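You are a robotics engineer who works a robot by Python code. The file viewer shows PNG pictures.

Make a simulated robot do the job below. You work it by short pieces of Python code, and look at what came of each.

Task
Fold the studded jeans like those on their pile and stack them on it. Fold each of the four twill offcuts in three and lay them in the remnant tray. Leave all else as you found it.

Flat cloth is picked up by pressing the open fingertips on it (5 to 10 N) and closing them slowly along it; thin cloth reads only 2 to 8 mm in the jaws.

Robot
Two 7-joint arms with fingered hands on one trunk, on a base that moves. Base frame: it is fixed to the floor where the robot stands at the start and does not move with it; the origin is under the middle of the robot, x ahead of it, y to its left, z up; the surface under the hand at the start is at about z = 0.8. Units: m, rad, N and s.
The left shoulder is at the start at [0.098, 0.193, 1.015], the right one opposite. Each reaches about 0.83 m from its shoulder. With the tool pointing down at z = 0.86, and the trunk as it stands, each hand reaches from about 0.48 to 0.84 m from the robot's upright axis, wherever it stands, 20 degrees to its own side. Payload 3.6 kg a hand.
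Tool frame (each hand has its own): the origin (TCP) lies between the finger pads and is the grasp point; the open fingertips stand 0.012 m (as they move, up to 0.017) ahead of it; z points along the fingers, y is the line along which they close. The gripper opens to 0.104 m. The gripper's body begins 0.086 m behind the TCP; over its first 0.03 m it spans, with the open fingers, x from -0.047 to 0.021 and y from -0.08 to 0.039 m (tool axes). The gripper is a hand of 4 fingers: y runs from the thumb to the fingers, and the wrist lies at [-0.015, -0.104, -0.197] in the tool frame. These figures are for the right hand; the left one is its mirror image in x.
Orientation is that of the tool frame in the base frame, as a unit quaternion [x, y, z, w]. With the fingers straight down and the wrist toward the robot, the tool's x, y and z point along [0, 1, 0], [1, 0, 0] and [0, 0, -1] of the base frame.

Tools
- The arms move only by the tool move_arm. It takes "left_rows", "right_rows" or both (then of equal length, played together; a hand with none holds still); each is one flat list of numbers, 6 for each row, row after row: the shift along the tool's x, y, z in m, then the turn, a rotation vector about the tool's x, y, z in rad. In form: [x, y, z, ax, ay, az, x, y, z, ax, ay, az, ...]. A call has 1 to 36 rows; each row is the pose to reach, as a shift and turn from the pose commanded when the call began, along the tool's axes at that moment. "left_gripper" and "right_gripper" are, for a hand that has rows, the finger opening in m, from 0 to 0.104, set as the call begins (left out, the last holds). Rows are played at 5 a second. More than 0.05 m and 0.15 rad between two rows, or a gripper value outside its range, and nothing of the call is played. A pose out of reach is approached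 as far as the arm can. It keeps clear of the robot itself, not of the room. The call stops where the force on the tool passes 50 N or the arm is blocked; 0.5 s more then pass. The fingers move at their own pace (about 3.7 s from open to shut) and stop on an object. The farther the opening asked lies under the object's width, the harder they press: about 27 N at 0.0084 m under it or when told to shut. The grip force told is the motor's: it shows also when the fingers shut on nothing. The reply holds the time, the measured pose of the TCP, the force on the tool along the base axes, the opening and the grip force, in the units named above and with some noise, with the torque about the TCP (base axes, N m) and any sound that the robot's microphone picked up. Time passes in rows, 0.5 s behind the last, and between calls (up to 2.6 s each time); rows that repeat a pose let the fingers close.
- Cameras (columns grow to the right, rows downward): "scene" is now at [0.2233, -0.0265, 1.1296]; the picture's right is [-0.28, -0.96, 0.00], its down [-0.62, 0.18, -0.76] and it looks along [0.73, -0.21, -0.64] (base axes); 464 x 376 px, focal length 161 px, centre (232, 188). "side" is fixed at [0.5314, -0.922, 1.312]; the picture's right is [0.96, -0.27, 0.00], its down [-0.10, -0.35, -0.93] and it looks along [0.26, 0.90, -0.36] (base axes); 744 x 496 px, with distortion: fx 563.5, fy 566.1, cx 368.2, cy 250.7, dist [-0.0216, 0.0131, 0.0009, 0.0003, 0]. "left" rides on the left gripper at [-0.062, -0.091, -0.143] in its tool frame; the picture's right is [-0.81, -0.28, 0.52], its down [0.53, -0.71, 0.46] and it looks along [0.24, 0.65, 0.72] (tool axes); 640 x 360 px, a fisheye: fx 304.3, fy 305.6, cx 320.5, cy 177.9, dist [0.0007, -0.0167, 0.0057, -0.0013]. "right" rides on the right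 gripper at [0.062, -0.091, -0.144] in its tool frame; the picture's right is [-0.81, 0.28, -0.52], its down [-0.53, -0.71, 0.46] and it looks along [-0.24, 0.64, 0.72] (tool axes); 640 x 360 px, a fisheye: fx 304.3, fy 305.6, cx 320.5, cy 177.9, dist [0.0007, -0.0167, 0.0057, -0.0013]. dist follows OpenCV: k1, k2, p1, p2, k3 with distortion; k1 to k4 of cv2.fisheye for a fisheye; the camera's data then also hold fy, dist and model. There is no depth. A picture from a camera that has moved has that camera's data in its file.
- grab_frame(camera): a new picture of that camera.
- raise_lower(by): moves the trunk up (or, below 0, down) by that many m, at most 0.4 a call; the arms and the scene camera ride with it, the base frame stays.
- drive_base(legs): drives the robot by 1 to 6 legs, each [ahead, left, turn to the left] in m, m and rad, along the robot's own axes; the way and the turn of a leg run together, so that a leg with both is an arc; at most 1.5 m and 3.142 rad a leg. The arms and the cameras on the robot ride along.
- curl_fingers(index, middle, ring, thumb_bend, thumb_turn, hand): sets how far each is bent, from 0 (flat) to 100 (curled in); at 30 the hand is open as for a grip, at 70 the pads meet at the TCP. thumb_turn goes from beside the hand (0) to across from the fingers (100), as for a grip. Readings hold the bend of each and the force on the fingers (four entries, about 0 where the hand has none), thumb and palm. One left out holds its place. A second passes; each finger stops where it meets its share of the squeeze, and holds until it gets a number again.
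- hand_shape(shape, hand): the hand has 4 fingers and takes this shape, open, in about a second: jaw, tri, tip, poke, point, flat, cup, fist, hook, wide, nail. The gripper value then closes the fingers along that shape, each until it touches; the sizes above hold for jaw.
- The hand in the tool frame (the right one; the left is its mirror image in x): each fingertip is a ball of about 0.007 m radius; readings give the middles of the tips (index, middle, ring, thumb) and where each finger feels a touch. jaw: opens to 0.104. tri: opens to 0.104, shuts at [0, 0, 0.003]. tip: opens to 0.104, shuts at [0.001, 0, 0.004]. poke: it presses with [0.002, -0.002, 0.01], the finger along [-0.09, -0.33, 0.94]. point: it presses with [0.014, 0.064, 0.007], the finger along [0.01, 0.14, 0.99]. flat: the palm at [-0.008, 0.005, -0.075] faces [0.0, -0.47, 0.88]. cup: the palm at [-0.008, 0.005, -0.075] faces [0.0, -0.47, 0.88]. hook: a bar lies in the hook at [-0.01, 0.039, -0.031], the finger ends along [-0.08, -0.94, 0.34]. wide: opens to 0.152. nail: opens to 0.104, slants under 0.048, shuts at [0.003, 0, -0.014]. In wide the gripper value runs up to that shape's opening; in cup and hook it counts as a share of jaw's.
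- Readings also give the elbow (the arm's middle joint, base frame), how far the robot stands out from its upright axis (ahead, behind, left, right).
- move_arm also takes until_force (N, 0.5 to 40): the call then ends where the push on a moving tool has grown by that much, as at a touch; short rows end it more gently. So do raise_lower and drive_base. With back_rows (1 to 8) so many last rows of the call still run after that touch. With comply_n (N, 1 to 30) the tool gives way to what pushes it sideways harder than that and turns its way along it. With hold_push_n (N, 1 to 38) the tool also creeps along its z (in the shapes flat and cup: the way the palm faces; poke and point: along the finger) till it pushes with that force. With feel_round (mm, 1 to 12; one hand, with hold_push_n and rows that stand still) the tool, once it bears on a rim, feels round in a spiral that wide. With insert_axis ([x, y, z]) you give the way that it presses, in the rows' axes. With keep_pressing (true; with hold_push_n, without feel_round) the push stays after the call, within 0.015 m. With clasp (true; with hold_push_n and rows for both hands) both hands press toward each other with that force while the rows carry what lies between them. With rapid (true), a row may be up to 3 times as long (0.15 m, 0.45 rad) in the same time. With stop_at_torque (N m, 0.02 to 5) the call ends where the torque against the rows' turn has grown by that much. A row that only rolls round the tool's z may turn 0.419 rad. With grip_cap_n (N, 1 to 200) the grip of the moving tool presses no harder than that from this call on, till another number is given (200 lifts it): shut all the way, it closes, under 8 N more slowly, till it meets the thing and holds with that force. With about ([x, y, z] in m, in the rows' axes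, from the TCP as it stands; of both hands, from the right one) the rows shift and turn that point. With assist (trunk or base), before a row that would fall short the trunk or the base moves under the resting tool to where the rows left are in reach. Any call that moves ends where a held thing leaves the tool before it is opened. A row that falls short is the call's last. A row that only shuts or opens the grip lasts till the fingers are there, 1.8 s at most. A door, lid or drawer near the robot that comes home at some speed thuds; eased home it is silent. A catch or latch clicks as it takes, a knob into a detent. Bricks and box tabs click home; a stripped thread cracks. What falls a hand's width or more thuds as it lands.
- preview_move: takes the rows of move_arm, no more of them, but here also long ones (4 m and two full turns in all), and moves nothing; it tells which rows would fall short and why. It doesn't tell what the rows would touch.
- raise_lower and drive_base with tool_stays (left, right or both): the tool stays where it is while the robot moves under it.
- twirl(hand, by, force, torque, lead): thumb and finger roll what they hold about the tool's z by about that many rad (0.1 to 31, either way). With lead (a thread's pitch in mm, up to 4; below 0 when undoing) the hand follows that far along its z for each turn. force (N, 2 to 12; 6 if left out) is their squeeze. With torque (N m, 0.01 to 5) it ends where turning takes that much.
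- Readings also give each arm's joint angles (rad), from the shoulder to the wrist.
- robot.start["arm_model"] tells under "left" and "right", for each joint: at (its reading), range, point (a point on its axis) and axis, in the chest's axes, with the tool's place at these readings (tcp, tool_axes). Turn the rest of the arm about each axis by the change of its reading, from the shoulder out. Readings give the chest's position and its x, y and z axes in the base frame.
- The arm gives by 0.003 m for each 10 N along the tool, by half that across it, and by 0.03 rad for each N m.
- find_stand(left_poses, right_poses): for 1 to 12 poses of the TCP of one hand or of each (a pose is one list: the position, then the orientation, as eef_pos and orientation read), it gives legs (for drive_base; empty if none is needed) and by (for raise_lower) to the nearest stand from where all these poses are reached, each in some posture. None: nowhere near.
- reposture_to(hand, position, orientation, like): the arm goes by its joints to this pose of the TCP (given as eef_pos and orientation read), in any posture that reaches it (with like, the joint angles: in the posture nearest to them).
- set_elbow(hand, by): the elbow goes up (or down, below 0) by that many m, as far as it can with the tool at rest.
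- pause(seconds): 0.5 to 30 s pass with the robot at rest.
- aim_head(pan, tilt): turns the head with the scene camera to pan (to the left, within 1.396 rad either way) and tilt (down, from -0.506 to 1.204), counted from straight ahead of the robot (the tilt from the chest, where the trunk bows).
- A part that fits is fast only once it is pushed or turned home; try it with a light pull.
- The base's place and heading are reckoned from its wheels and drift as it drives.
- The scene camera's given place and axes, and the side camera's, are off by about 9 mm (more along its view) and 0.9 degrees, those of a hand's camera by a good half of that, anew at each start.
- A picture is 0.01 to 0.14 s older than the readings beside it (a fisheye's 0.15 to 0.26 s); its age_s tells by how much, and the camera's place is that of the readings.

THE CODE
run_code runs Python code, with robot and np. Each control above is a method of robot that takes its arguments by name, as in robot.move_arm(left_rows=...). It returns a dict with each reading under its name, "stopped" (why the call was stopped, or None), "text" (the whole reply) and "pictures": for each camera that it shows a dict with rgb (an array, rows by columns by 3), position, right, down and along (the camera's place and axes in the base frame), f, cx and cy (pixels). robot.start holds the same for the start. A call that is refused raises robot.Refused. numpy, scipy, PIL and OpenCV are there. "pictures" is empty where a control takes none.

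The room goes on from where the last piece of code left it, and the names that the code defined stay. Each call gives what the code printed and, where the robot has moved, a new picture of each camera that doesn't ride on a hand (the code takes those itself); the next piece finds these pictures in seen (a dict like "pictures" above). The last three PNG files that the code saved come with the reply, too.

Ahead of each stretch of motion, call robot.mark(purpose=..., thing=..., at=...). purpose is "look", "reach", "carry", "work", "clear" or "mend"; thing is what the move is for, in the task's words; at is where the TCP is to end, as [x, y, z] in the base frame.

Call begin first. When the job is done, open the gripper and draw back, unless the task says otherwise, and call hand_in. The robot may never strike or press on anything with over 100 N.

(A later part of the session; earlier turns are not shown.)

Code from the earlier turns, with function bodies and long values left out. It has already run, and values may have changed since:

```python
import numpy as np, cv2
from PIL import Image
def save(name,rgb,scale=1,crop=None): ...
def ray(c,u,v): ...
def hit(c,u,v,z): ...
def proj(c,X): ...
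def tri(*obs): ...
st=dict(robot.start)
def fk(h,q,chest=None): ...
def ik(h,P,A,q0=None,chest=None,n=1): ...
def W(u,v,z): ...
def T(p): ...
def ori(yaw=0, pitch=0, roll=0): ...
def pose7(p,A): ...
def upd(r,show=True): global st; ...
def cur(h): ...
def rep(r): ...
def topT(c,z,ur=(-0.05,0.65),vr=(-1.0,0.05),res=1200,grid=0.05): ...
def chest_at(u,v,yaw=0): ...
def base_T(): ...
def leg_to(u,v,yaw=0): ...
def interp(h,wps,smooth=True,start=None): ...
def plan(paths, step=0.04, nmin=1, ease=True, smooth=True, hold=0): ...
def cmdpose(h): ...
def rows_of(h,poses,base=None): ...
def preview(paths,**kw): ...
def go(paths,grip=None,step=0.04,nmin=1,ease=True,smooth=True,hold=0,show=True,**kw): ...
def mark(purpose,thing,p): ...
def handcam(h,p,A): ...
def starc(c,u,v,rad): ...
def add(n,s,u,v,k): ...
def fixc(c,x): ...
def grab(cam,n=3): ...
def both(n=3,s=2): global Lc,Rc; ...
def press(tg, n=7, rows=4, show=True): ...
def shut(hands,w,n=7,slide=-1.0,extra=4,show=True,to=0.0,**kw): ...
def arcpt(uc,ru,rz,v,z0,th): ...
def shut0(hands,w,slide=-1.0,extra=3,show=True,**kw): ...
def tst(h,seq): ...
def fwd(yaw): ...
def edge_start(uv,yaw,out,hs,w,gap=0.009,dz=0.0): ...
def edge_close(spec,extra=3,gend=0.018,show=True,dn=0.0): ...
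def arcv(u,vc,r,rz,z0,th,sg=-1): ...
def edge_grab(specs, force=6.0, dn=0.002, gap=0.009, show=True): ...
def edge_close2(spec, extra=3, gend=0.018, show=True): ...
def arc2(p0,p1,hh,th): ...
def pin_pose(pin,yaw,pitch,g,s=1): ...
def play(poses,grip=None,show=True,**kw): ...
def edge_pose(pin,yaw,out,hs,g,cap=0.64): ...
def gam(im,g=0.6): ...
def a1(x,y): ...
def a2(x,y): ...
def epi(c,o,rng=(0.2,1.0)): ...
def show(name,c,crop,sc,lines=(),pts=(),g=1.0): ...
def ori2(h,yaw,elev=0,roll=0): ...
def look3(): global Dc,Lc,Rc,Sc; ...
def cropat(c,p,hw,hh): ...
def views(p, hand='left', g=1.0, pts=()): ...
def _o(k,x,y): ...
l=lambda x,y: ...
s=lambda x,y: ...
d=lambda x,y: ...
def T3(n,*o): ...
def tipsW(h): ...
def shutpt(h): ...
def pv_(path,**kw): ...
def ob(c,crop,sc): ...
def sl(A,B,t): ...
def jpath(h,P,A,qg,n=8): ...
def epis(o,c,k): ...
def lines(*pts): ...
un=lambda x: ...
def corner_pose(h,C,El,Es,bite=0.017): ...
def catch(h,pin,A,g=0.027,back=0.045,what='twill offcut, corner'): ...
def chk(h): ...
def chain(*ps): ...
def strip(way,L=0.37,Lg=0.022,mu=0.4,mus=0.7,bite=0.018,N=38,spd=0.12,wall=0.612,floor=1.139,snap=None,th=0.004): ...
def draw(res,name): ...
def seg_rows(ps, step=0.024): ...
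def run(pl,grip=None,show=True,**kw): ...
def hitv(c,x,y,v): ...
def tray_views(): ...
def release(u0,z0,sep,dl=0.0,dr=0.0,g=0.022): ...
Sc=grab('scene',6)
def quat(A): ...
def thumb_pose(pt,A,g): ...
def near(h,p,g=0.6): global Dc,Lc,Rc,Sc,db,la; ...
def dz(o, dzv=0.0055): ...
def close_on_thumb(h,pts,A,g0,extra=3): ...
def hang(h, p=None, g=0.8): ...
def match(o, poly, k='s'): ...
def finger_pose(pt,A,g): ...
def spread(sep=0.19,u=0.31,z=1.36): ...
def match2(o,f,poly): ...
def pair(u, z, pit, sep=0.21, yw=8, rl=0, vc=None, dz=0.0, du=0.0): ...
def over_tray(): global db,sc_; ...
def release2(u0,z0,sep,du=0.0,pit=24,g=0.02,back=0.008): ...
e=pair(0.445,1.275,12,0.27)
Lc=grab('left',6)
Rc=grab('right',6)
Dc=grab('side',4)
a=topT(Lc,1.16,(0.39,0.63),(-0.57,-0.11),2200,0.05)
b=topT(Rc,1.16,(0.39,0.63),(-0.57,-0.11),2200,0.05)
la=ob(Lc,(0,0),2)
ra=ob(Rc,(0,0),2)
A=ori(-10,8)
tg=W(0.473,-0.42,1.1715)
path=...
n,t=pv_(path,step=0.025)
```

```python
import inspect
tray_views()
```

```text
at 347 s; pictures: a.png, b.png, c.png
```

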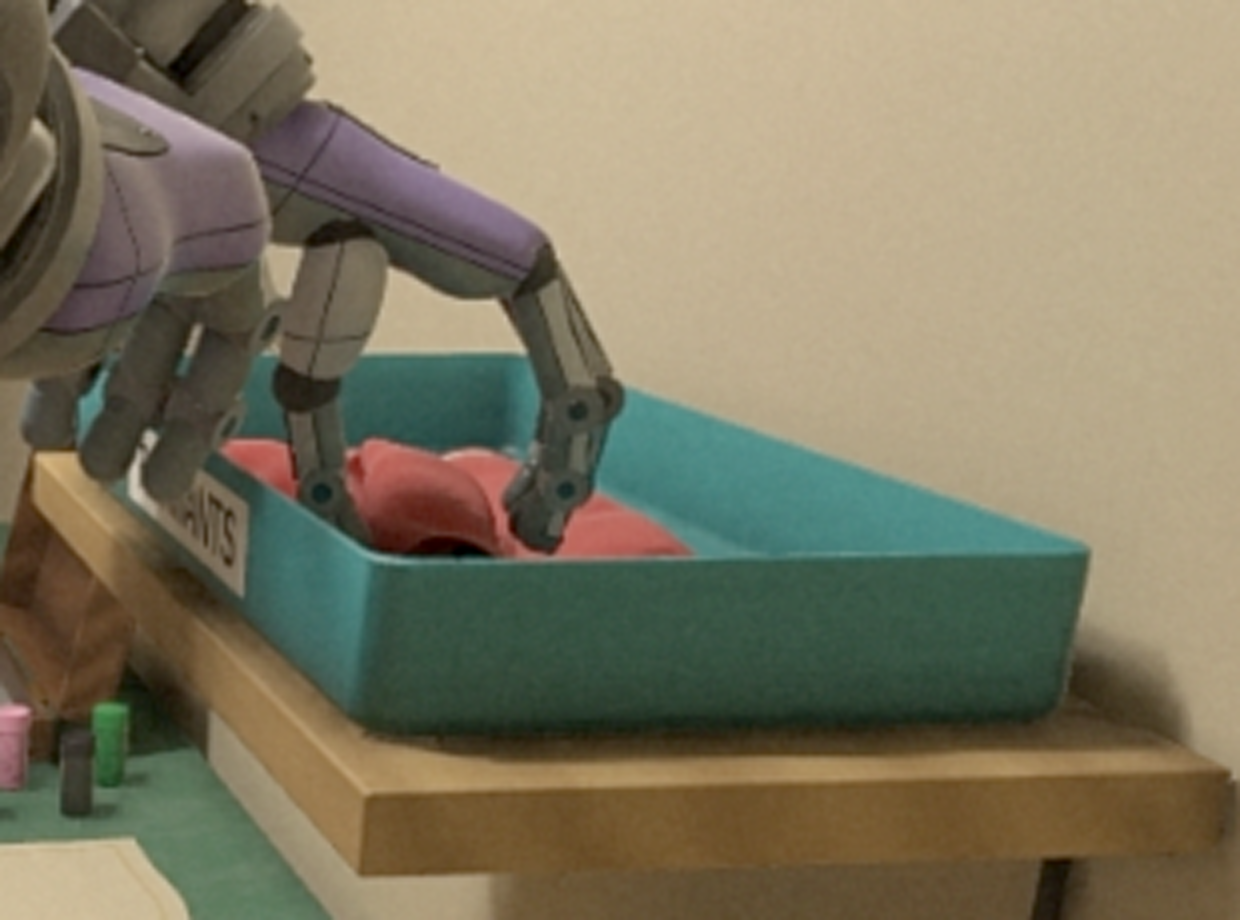

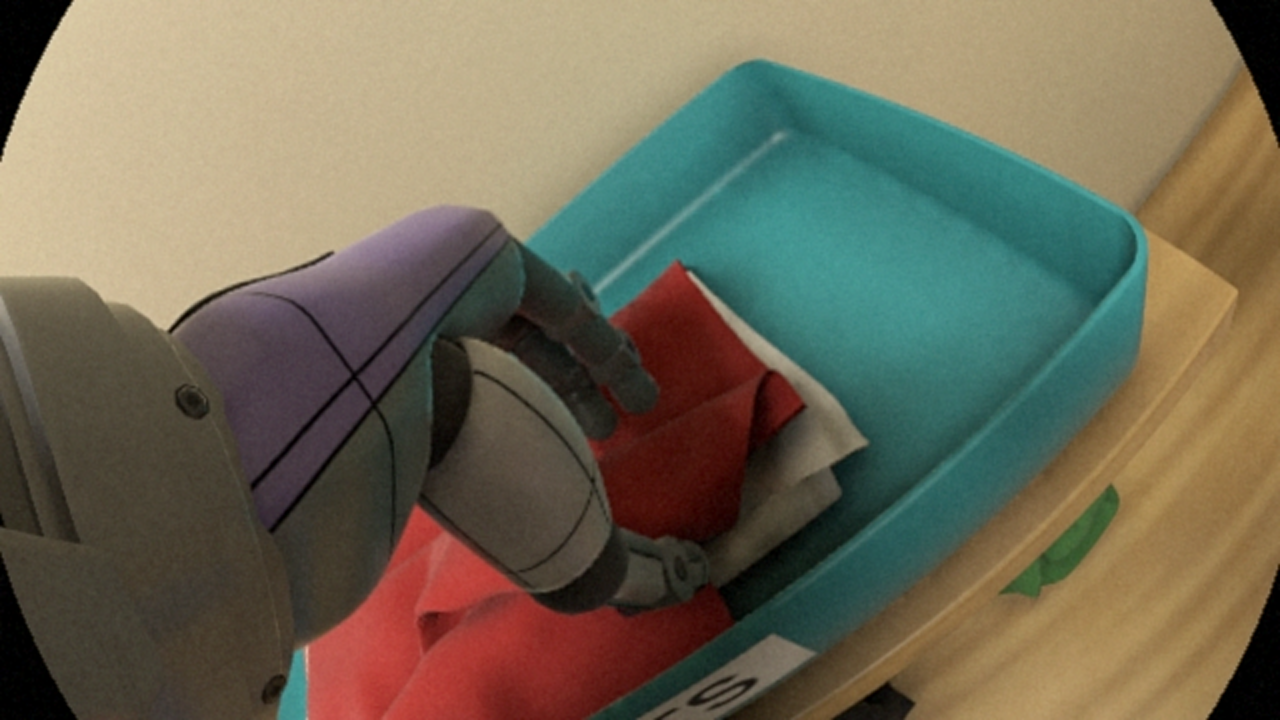

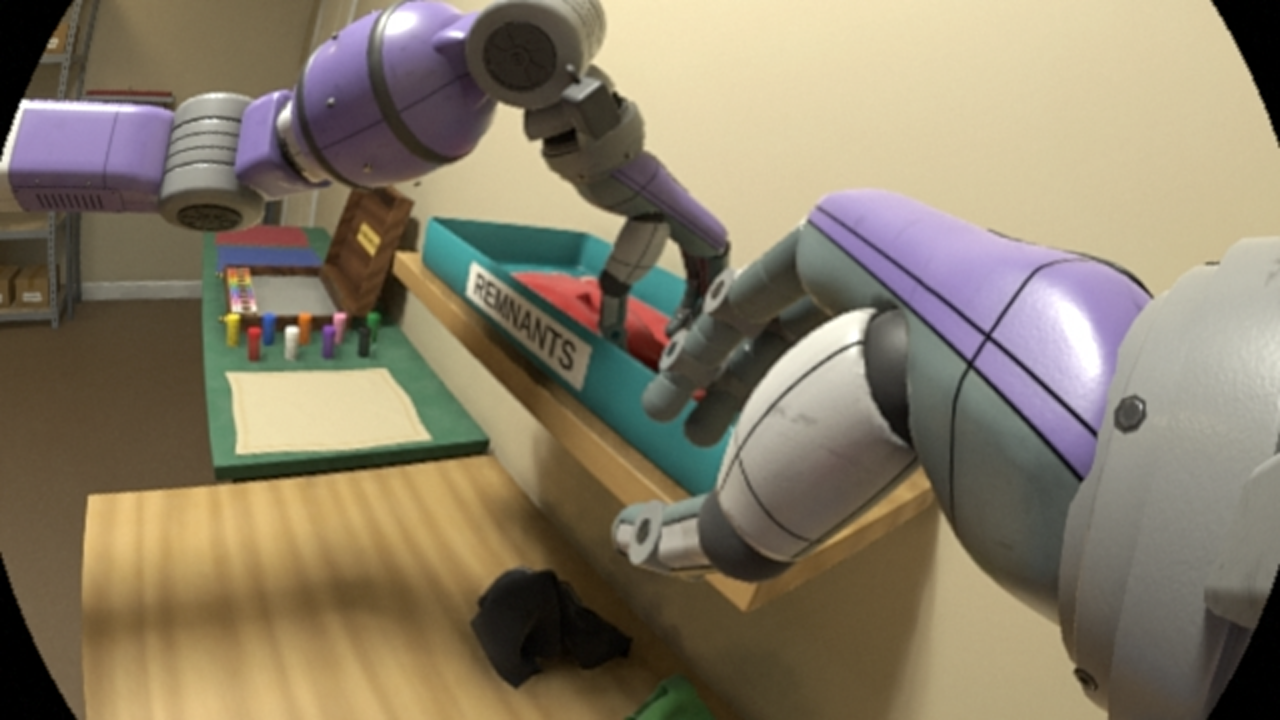

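```python
p,A=cur('left')
mark('mend','twill offcut (red), take up again',p+[0,0,0.05])
ps=[(p+np.array([0,0,0.003*min(1,(i+1)/6)]),A) for i in range(10)]
r=run({'left':ps},grip={'left':0.0})
print(st['left_finger forces'],st['left_fingertips'])
if st['left_finger_force']>10:
    go({'left':[(p+[0,0,0.055],A)]},step=0.018)
tray_views()
```

```text
t 351.2 stopped: None
  left uvz [ 0.473 -0.419  1.175] F [-0.3, 0.4, -0.3] w 0.0 g 27.1 q [1.83, 0.09, -1.02, 1.2, 0.7, -1.47, 0.73] elb [ 0.19 -0.18  1.24]
  right uvz [ 0.301 -0.599  1.219] F [0.3, -0.4, -0.5] w 0.0301 g 0.0 q [1.03, 1.02, -0.09, 1.78, 1.97, -1.24, -0.2] elb [ 0.   -0.83  1.14]
   ['left_mean force: [-0.26, 0.38, -0.29]', 'right_mean force: [0.29, -0.29, -0.42]', "left joints allow a turn about the tool's z of: [1.222, -1.047]"]
[0.1, 0.1, 0.1, 0.1, 0.0, 0.0] [[-0.0068, 0.0026, 0.0039], [0.0108, 0.0011, 0.0042], [0.0277, -0.0002, -0.0001], [0.0014, -0.0103, 0.0039]]
t 352.2 stopped: None
  left uvz [ 0.472 -0.42   1.227] F [-0.2, 0.3, -0.5] w 0.0 g 26.6 q [1.93, 0.04, -0.97, 1.12, 0.74, -1.52, 0.68] elb [ 0.19 -0.19  1.27]
  right uvz [ 0.3   -0.599  1.219] F [0.3, -0.6, -0.4] w 0.0301 g 0.0 q [1.03, 1.02, -0.09, 1.78, 1.97, -1.24, -0.2] elb [ 0.   -0.83  1.14]
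   ["left joints allow a turn about the tool's z of: [1.047, -0.873]"]
  err left [-0.0007  0.0001  0.0001] 0.002
at 352 s; pictures: scene, side, a.png, b.png, c.png
```

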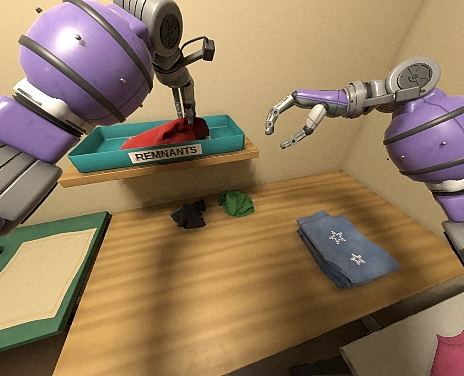

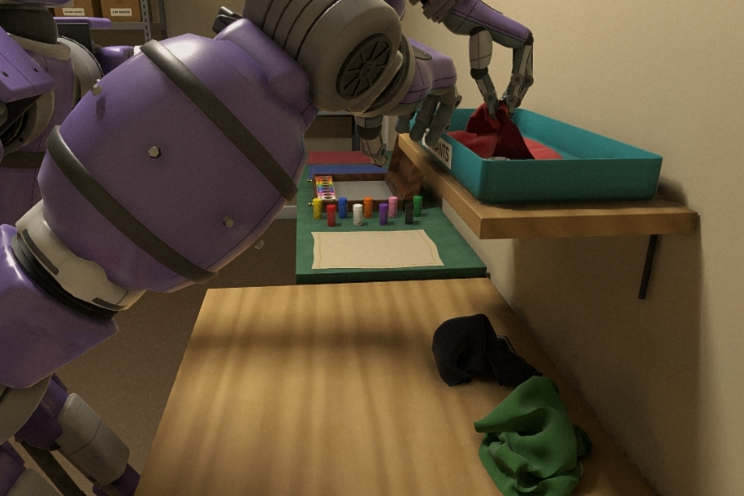

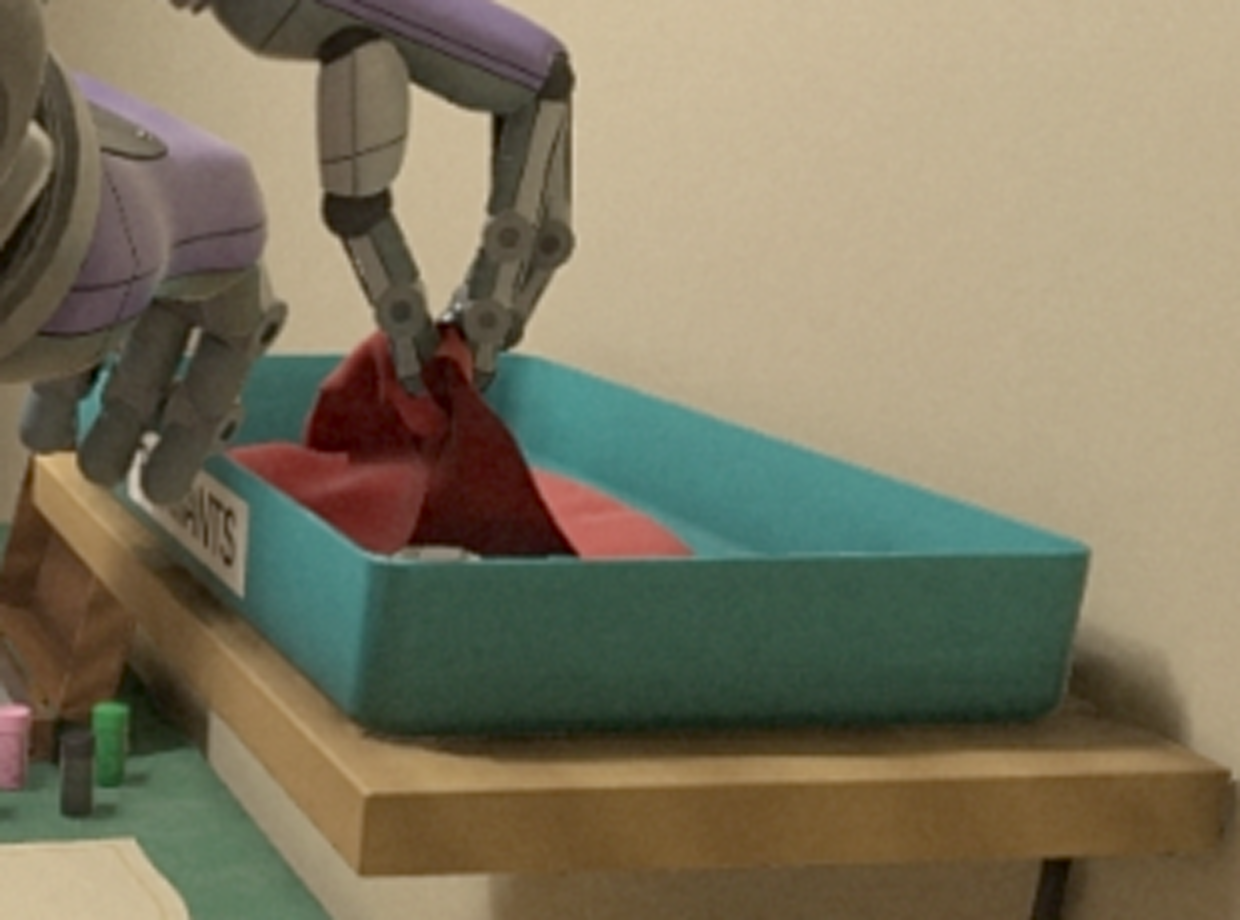

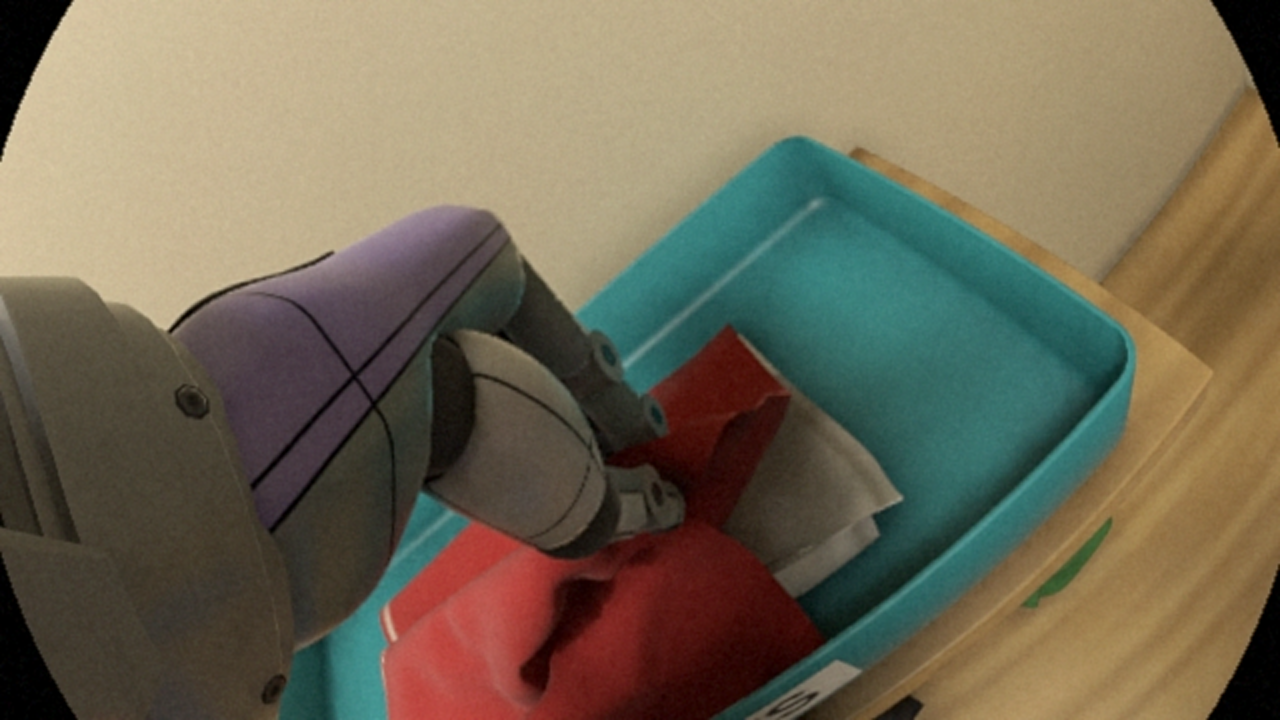

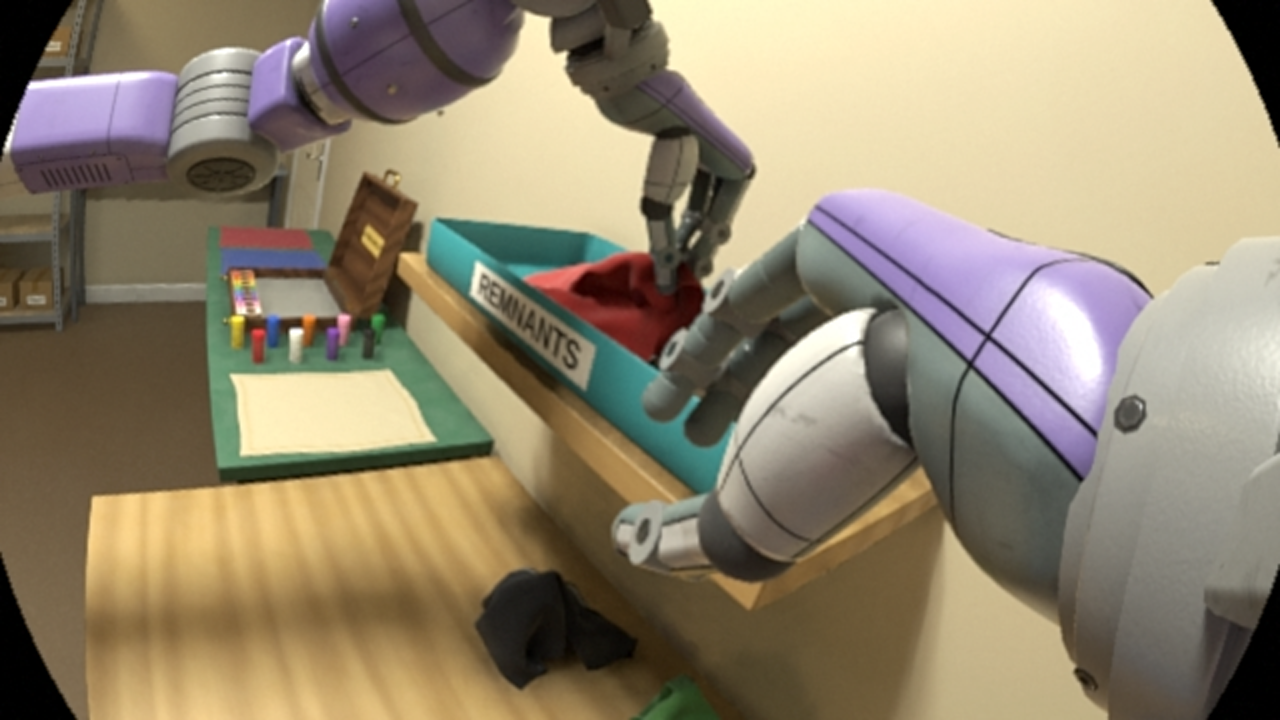

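```python
path={'left':[(W(0.48,-0.385,1.34),ori(-12,25)),(W(0.475,-0.35,1.45),ori(-14,38)),(W(0.455,-0.34,1.53),ori(-16,46))]}
print(pv_(path,step=0.03))
mark('mend','twill offcut (red), lift out',W(0.455,-0.34,1.53))
go(path,step=0.03)
tray_views()
```

```text
(11, 'every row is in reach')
t 355.0 stopped: None
  left uvz [ 0.455 -0.338  1.529] F [-1.7, 2.3, -0.1] w 0.0 g 27.3 q [2.23, 0.26, -0.76, 1.26, 0.72, -1.28, 0.52] elb [ 0.16 -0.12  1.36]
  right uvz [ 0.301 -0.599  1.219] F [0.6, -0.6, -0.2] w 0.0301 g 0.0 q [1.03, 1.03, -0.09, 1.78, 1.97, -1.25, -0.2] elb [ 0.   -0.83  1.14]
   ["left joints allow a turn about the tool's z of: [1.047, -1.396]"]
  err left [ 0.      0.0016 -0.0007] 0.009
at 355 s; pictures: scene, side, a.png, b.png, c.png
```

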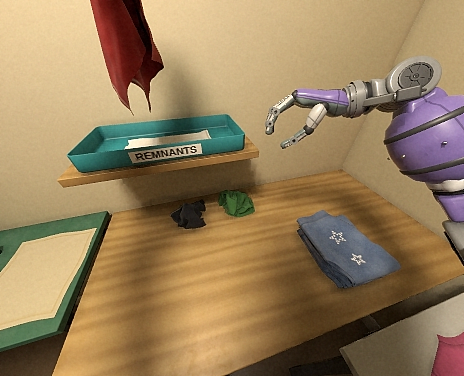

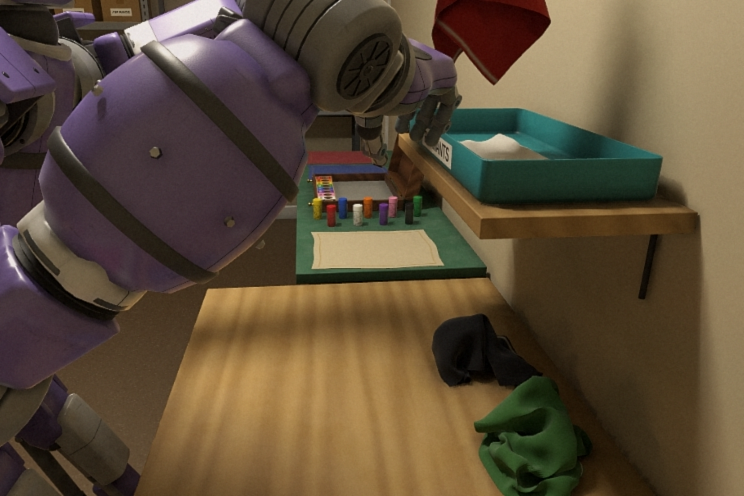

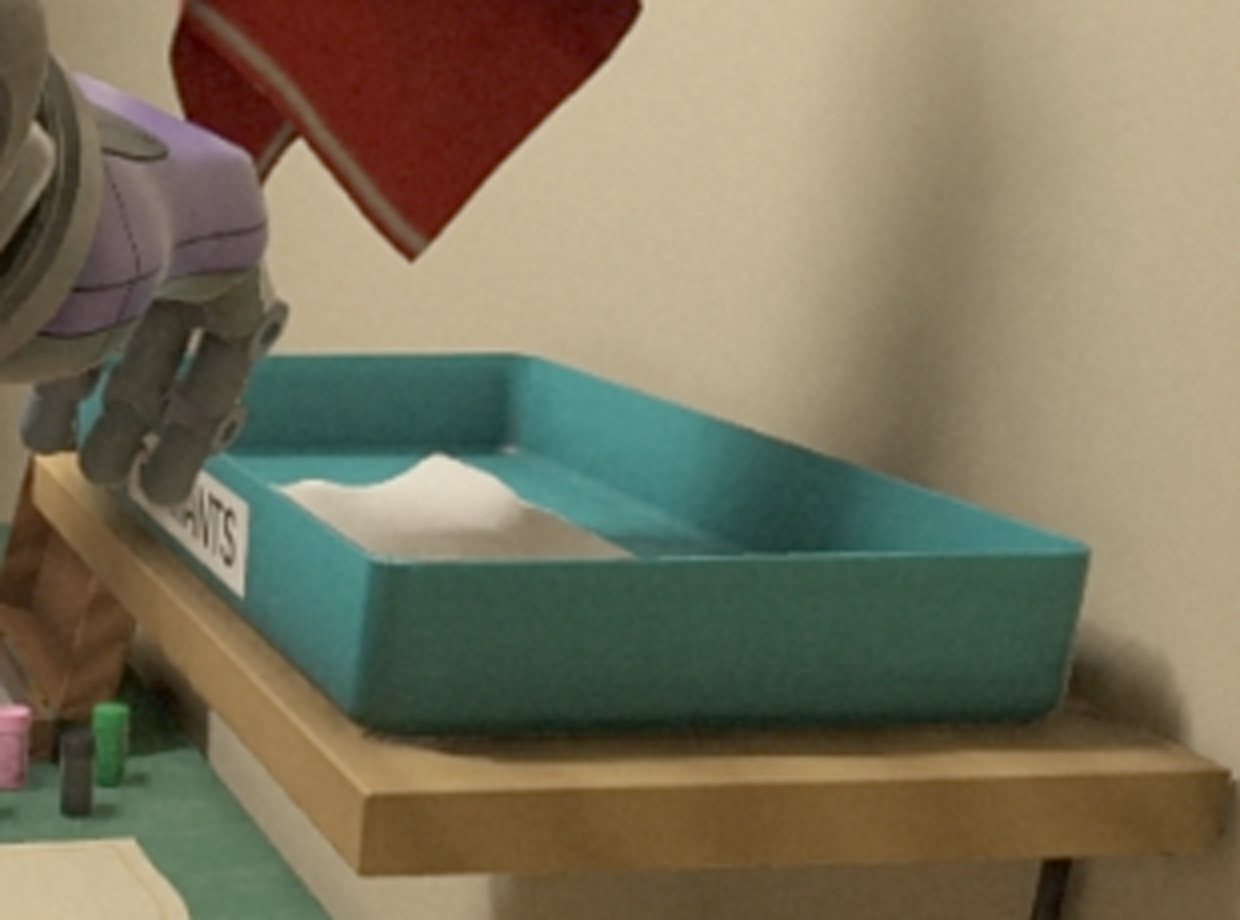

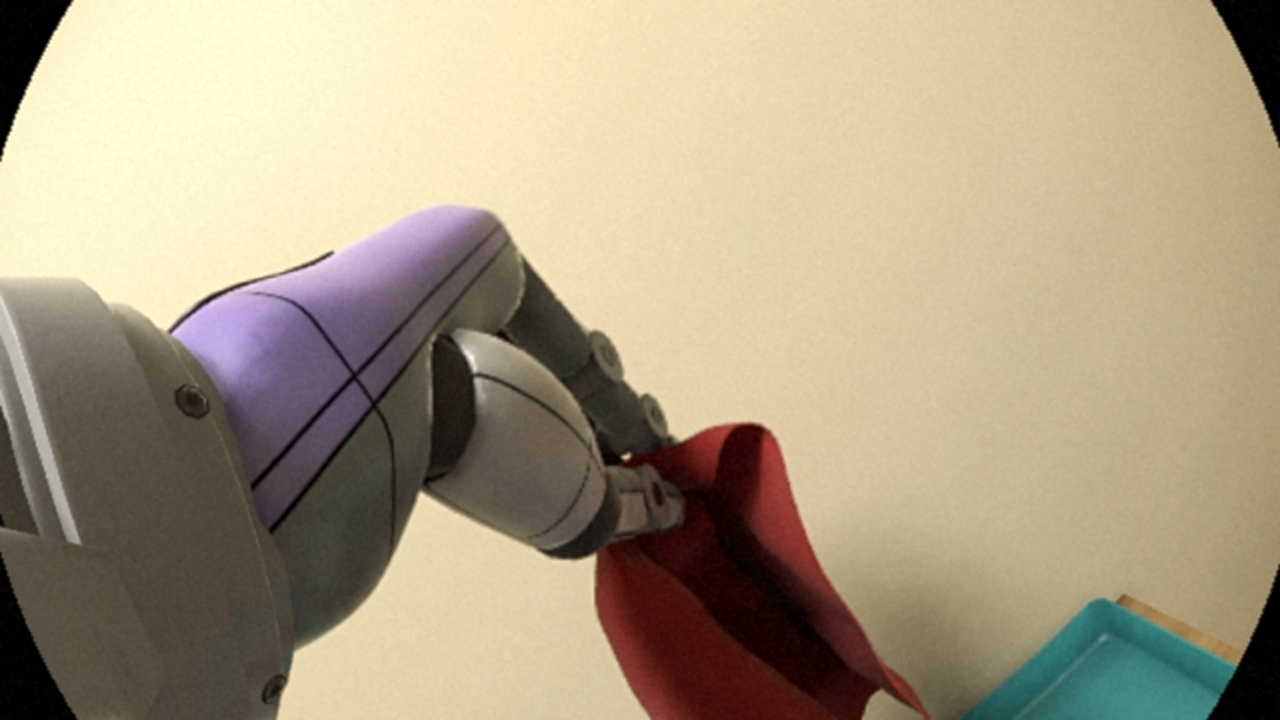

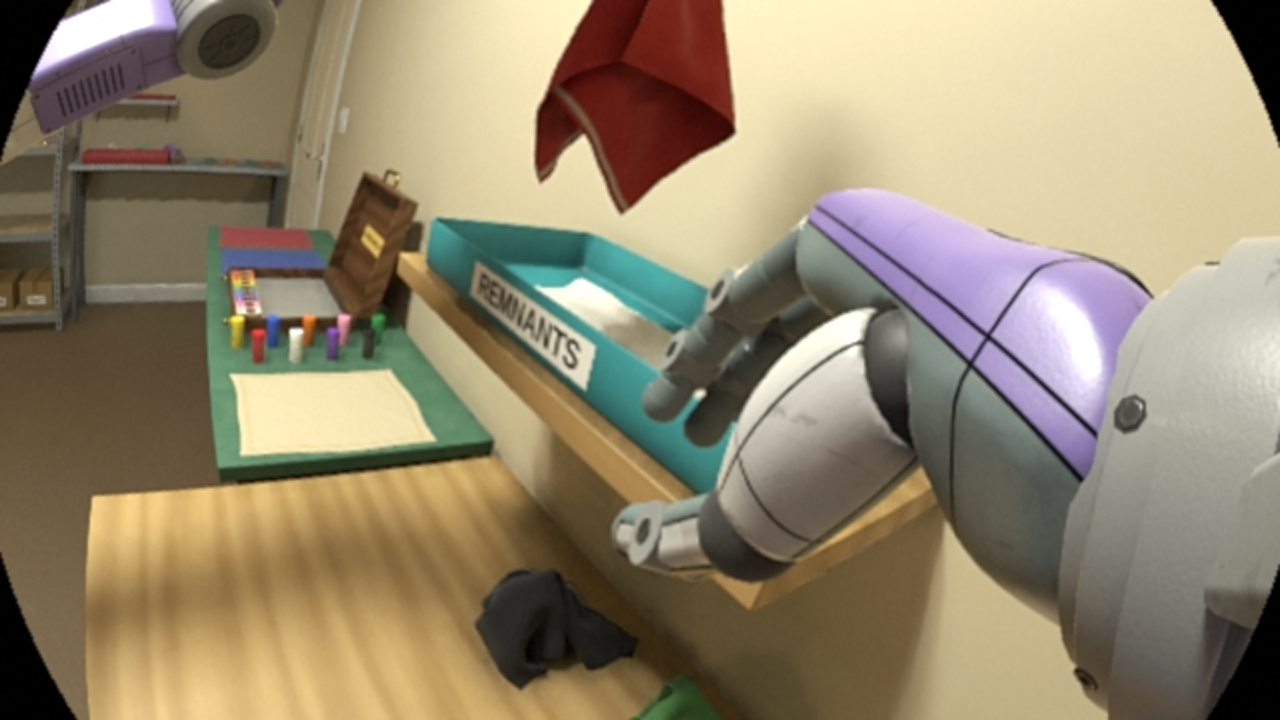

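```python
look3()
show('a.png',Rc,(230,0,410,130),7,g=0.7); ra=ob(Rc,(230,0),7)
show('b.png',Dc,(400,0,600,180),6,g=0.6); db=ob(Dc,(400,0),6)
show('c.png',Sc,(60,0,260,180),6,g=0.7); sc_=ob(Sc,(60,0),6)
```

```text
at 357 s; pictures: a.png, b.png, c.png
```

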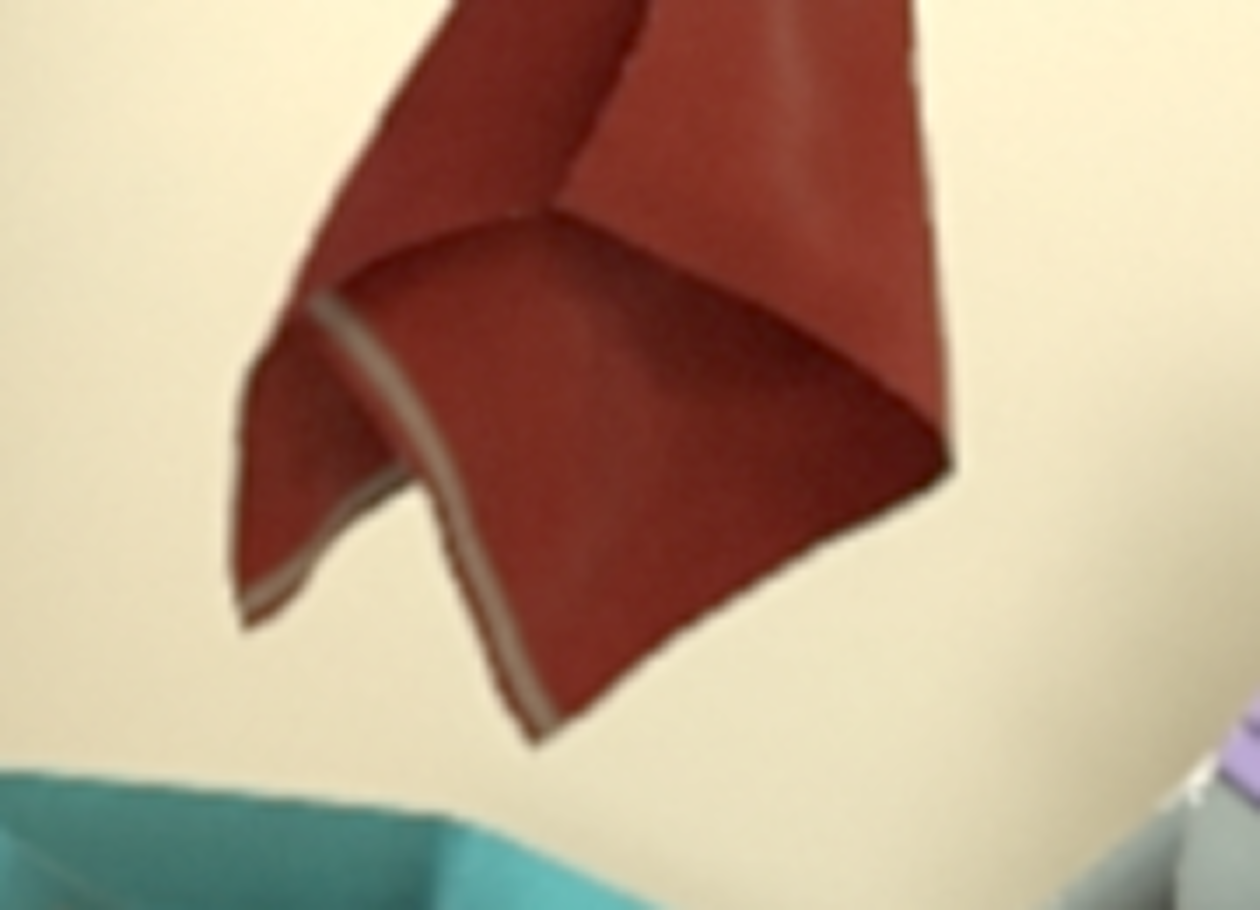

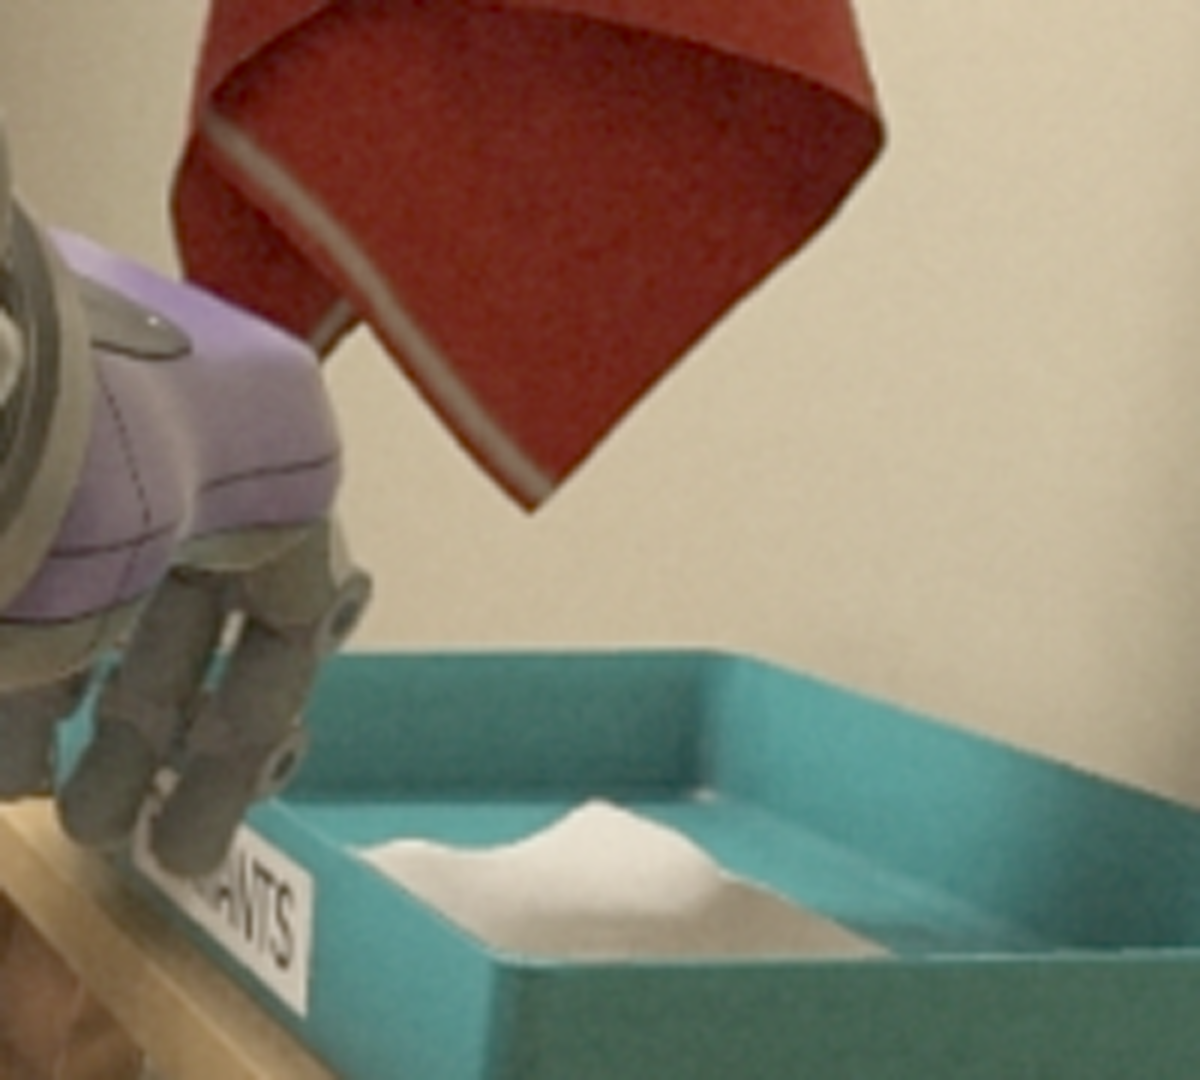

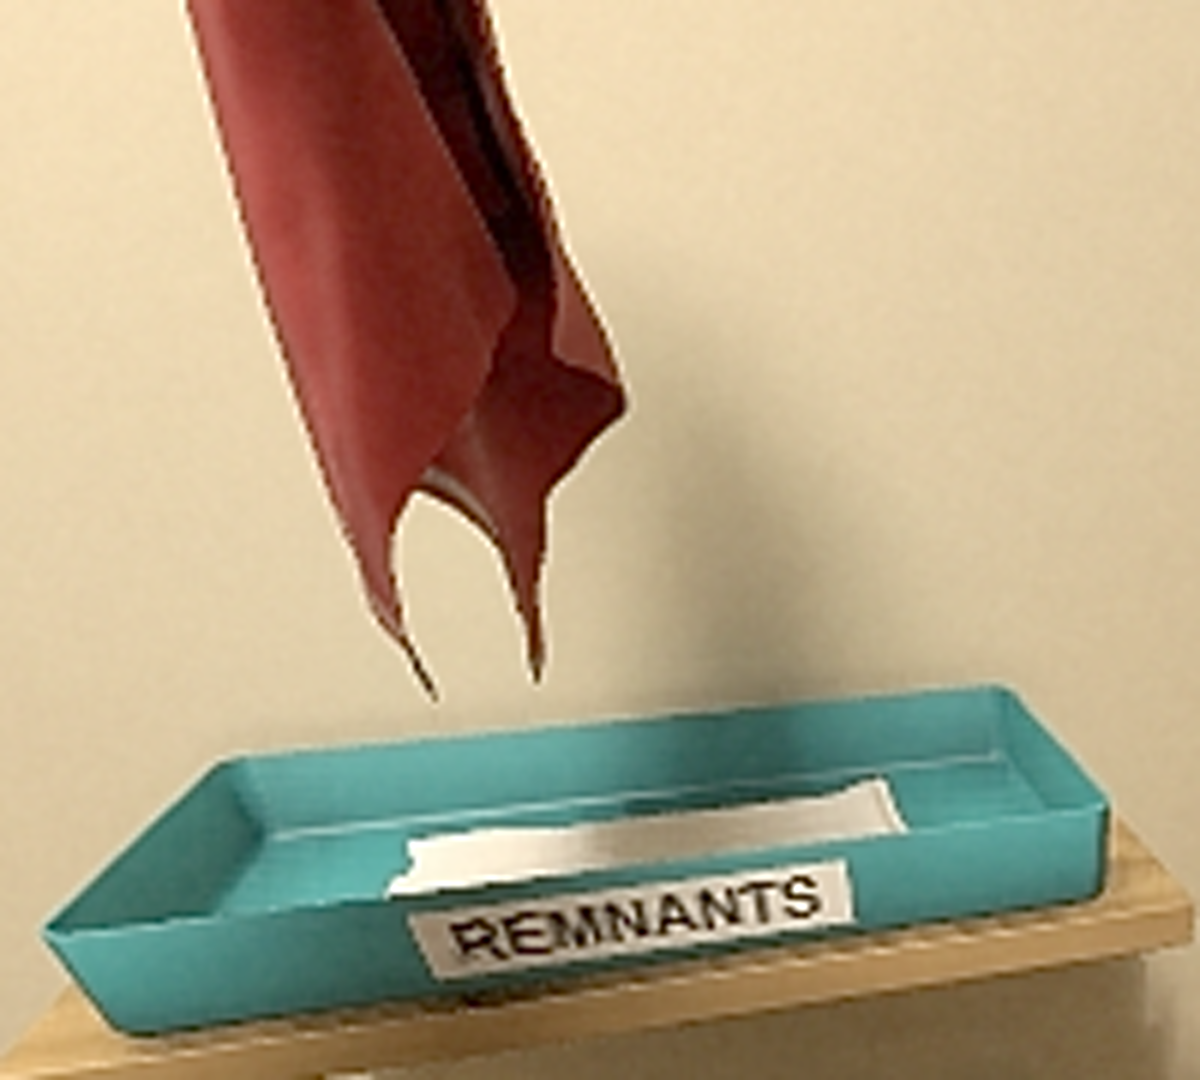

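```python
print(T(cur('left')[0]).round(3),T(cur('right')[0]).round(3))
C=T3('corner',ra(537,745),db(530,513),sc_(537,683))
El=T3('stripe top',ra(318,298),db(210,125),sc_(425,478))
Es=T3('short fold',ra(953,468),db(885,135),sc_(627,402))
C2=T3('other',ra(247,628),sc_(437,698))
corner_pose('right',C,El,Es)
```

```text
[ 0.455 -0.338  1.529] [ 0.301 -0.599  1.219]
corner [ 0.487 -0.313  1.242] [0.0042, 0.0025, 0.0021]
stripe top [ 0.403 -0.314  1.327] [0.0058, 0.0034, 0.0035]
short fold [ 0.539 -0.373  1.331] [0.0057, 0.0077, 0.0054]
other [ 0.414 -0.291  1.258] [0.002, 0.002]
long [-0.7  -0.01  0.71] short [ 0.43 -0.5   0.75] n [0.36 0.86 0.37] pin [ 0.483 -0.322  1.267]
at 357 s; pictures: none, as the robot has not moved
```

```python
AR0=cur('right')[1]; AR1=ori2('right',96,15,-8)
path={'left':[(W(0.37,-0.345,1.515),ori(-42,42,-2)),(W(0.29,-0.355,1.45),ori(-68,35,-5)),(W(0.262,-0.36,1.355),ori(-84,30,-8))],
      'right':[(W(0.29,-0.585,1.18),sl(AR0,AR1,0.33)),(W(0.28,-0.55,1.12),sl(AR0,AR1,0.67)),(W(0.28,-0.48,1.065),AR1)]}
n,t=pv_(path,step=0.03); print(n,t)
if 'every row' in t:
    mark('mend','twill offcut (red), corner',W(0.28,-0.48,1.065)); go(path,step=0.03,grip={'right':0.032})
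```

```text
17 every row is in reach
t 360.8 stopped: None
  left uvz [ 0.262 -0.36   1.354] F [-0.4, 1.1, 0.2] w 0.0 g 26.5 q [1.73, 0.35, -0.39, 1.56, 1.84, -1.6, -0.19] elb [ 0.17 -0.08  1.22]
  right uvz [ 0.28  -0.481  1.065] F [1.3, -0.8, -1.6] w 0.032 g 0.0 q [0.38, 0.63, -0.16, 1.82, 2.23, -0.75, 0.35] elb [-0.09 -0.74  1.  ]
   ["left joints allow a turn about the tool's z of: [1.047, -3.316]", "right joints allow a turn about the tool's z of: [2.618, -1.92]"]
  err left [-0.      0.     -0.0011] 0.007
  err right [-0.0001 -0.0008  0.0002] 0.002
at 361 s; pictures: scene, side
```

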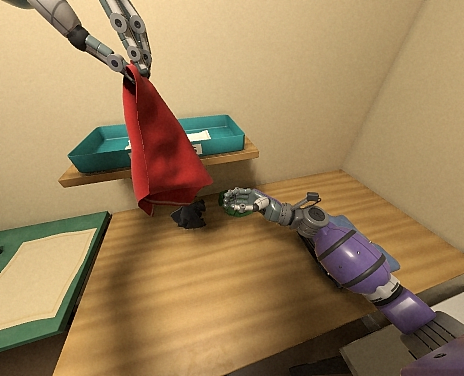

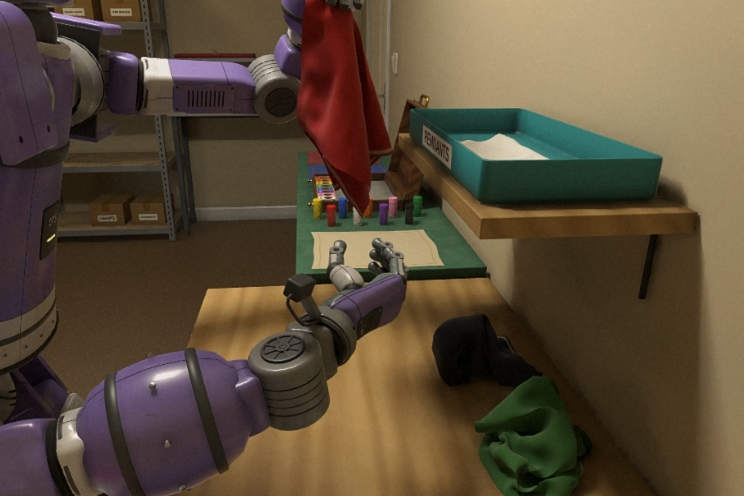

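```python
hang('left')
```

```text
at 364 s; pictures: a.png, b.png, c.png
```

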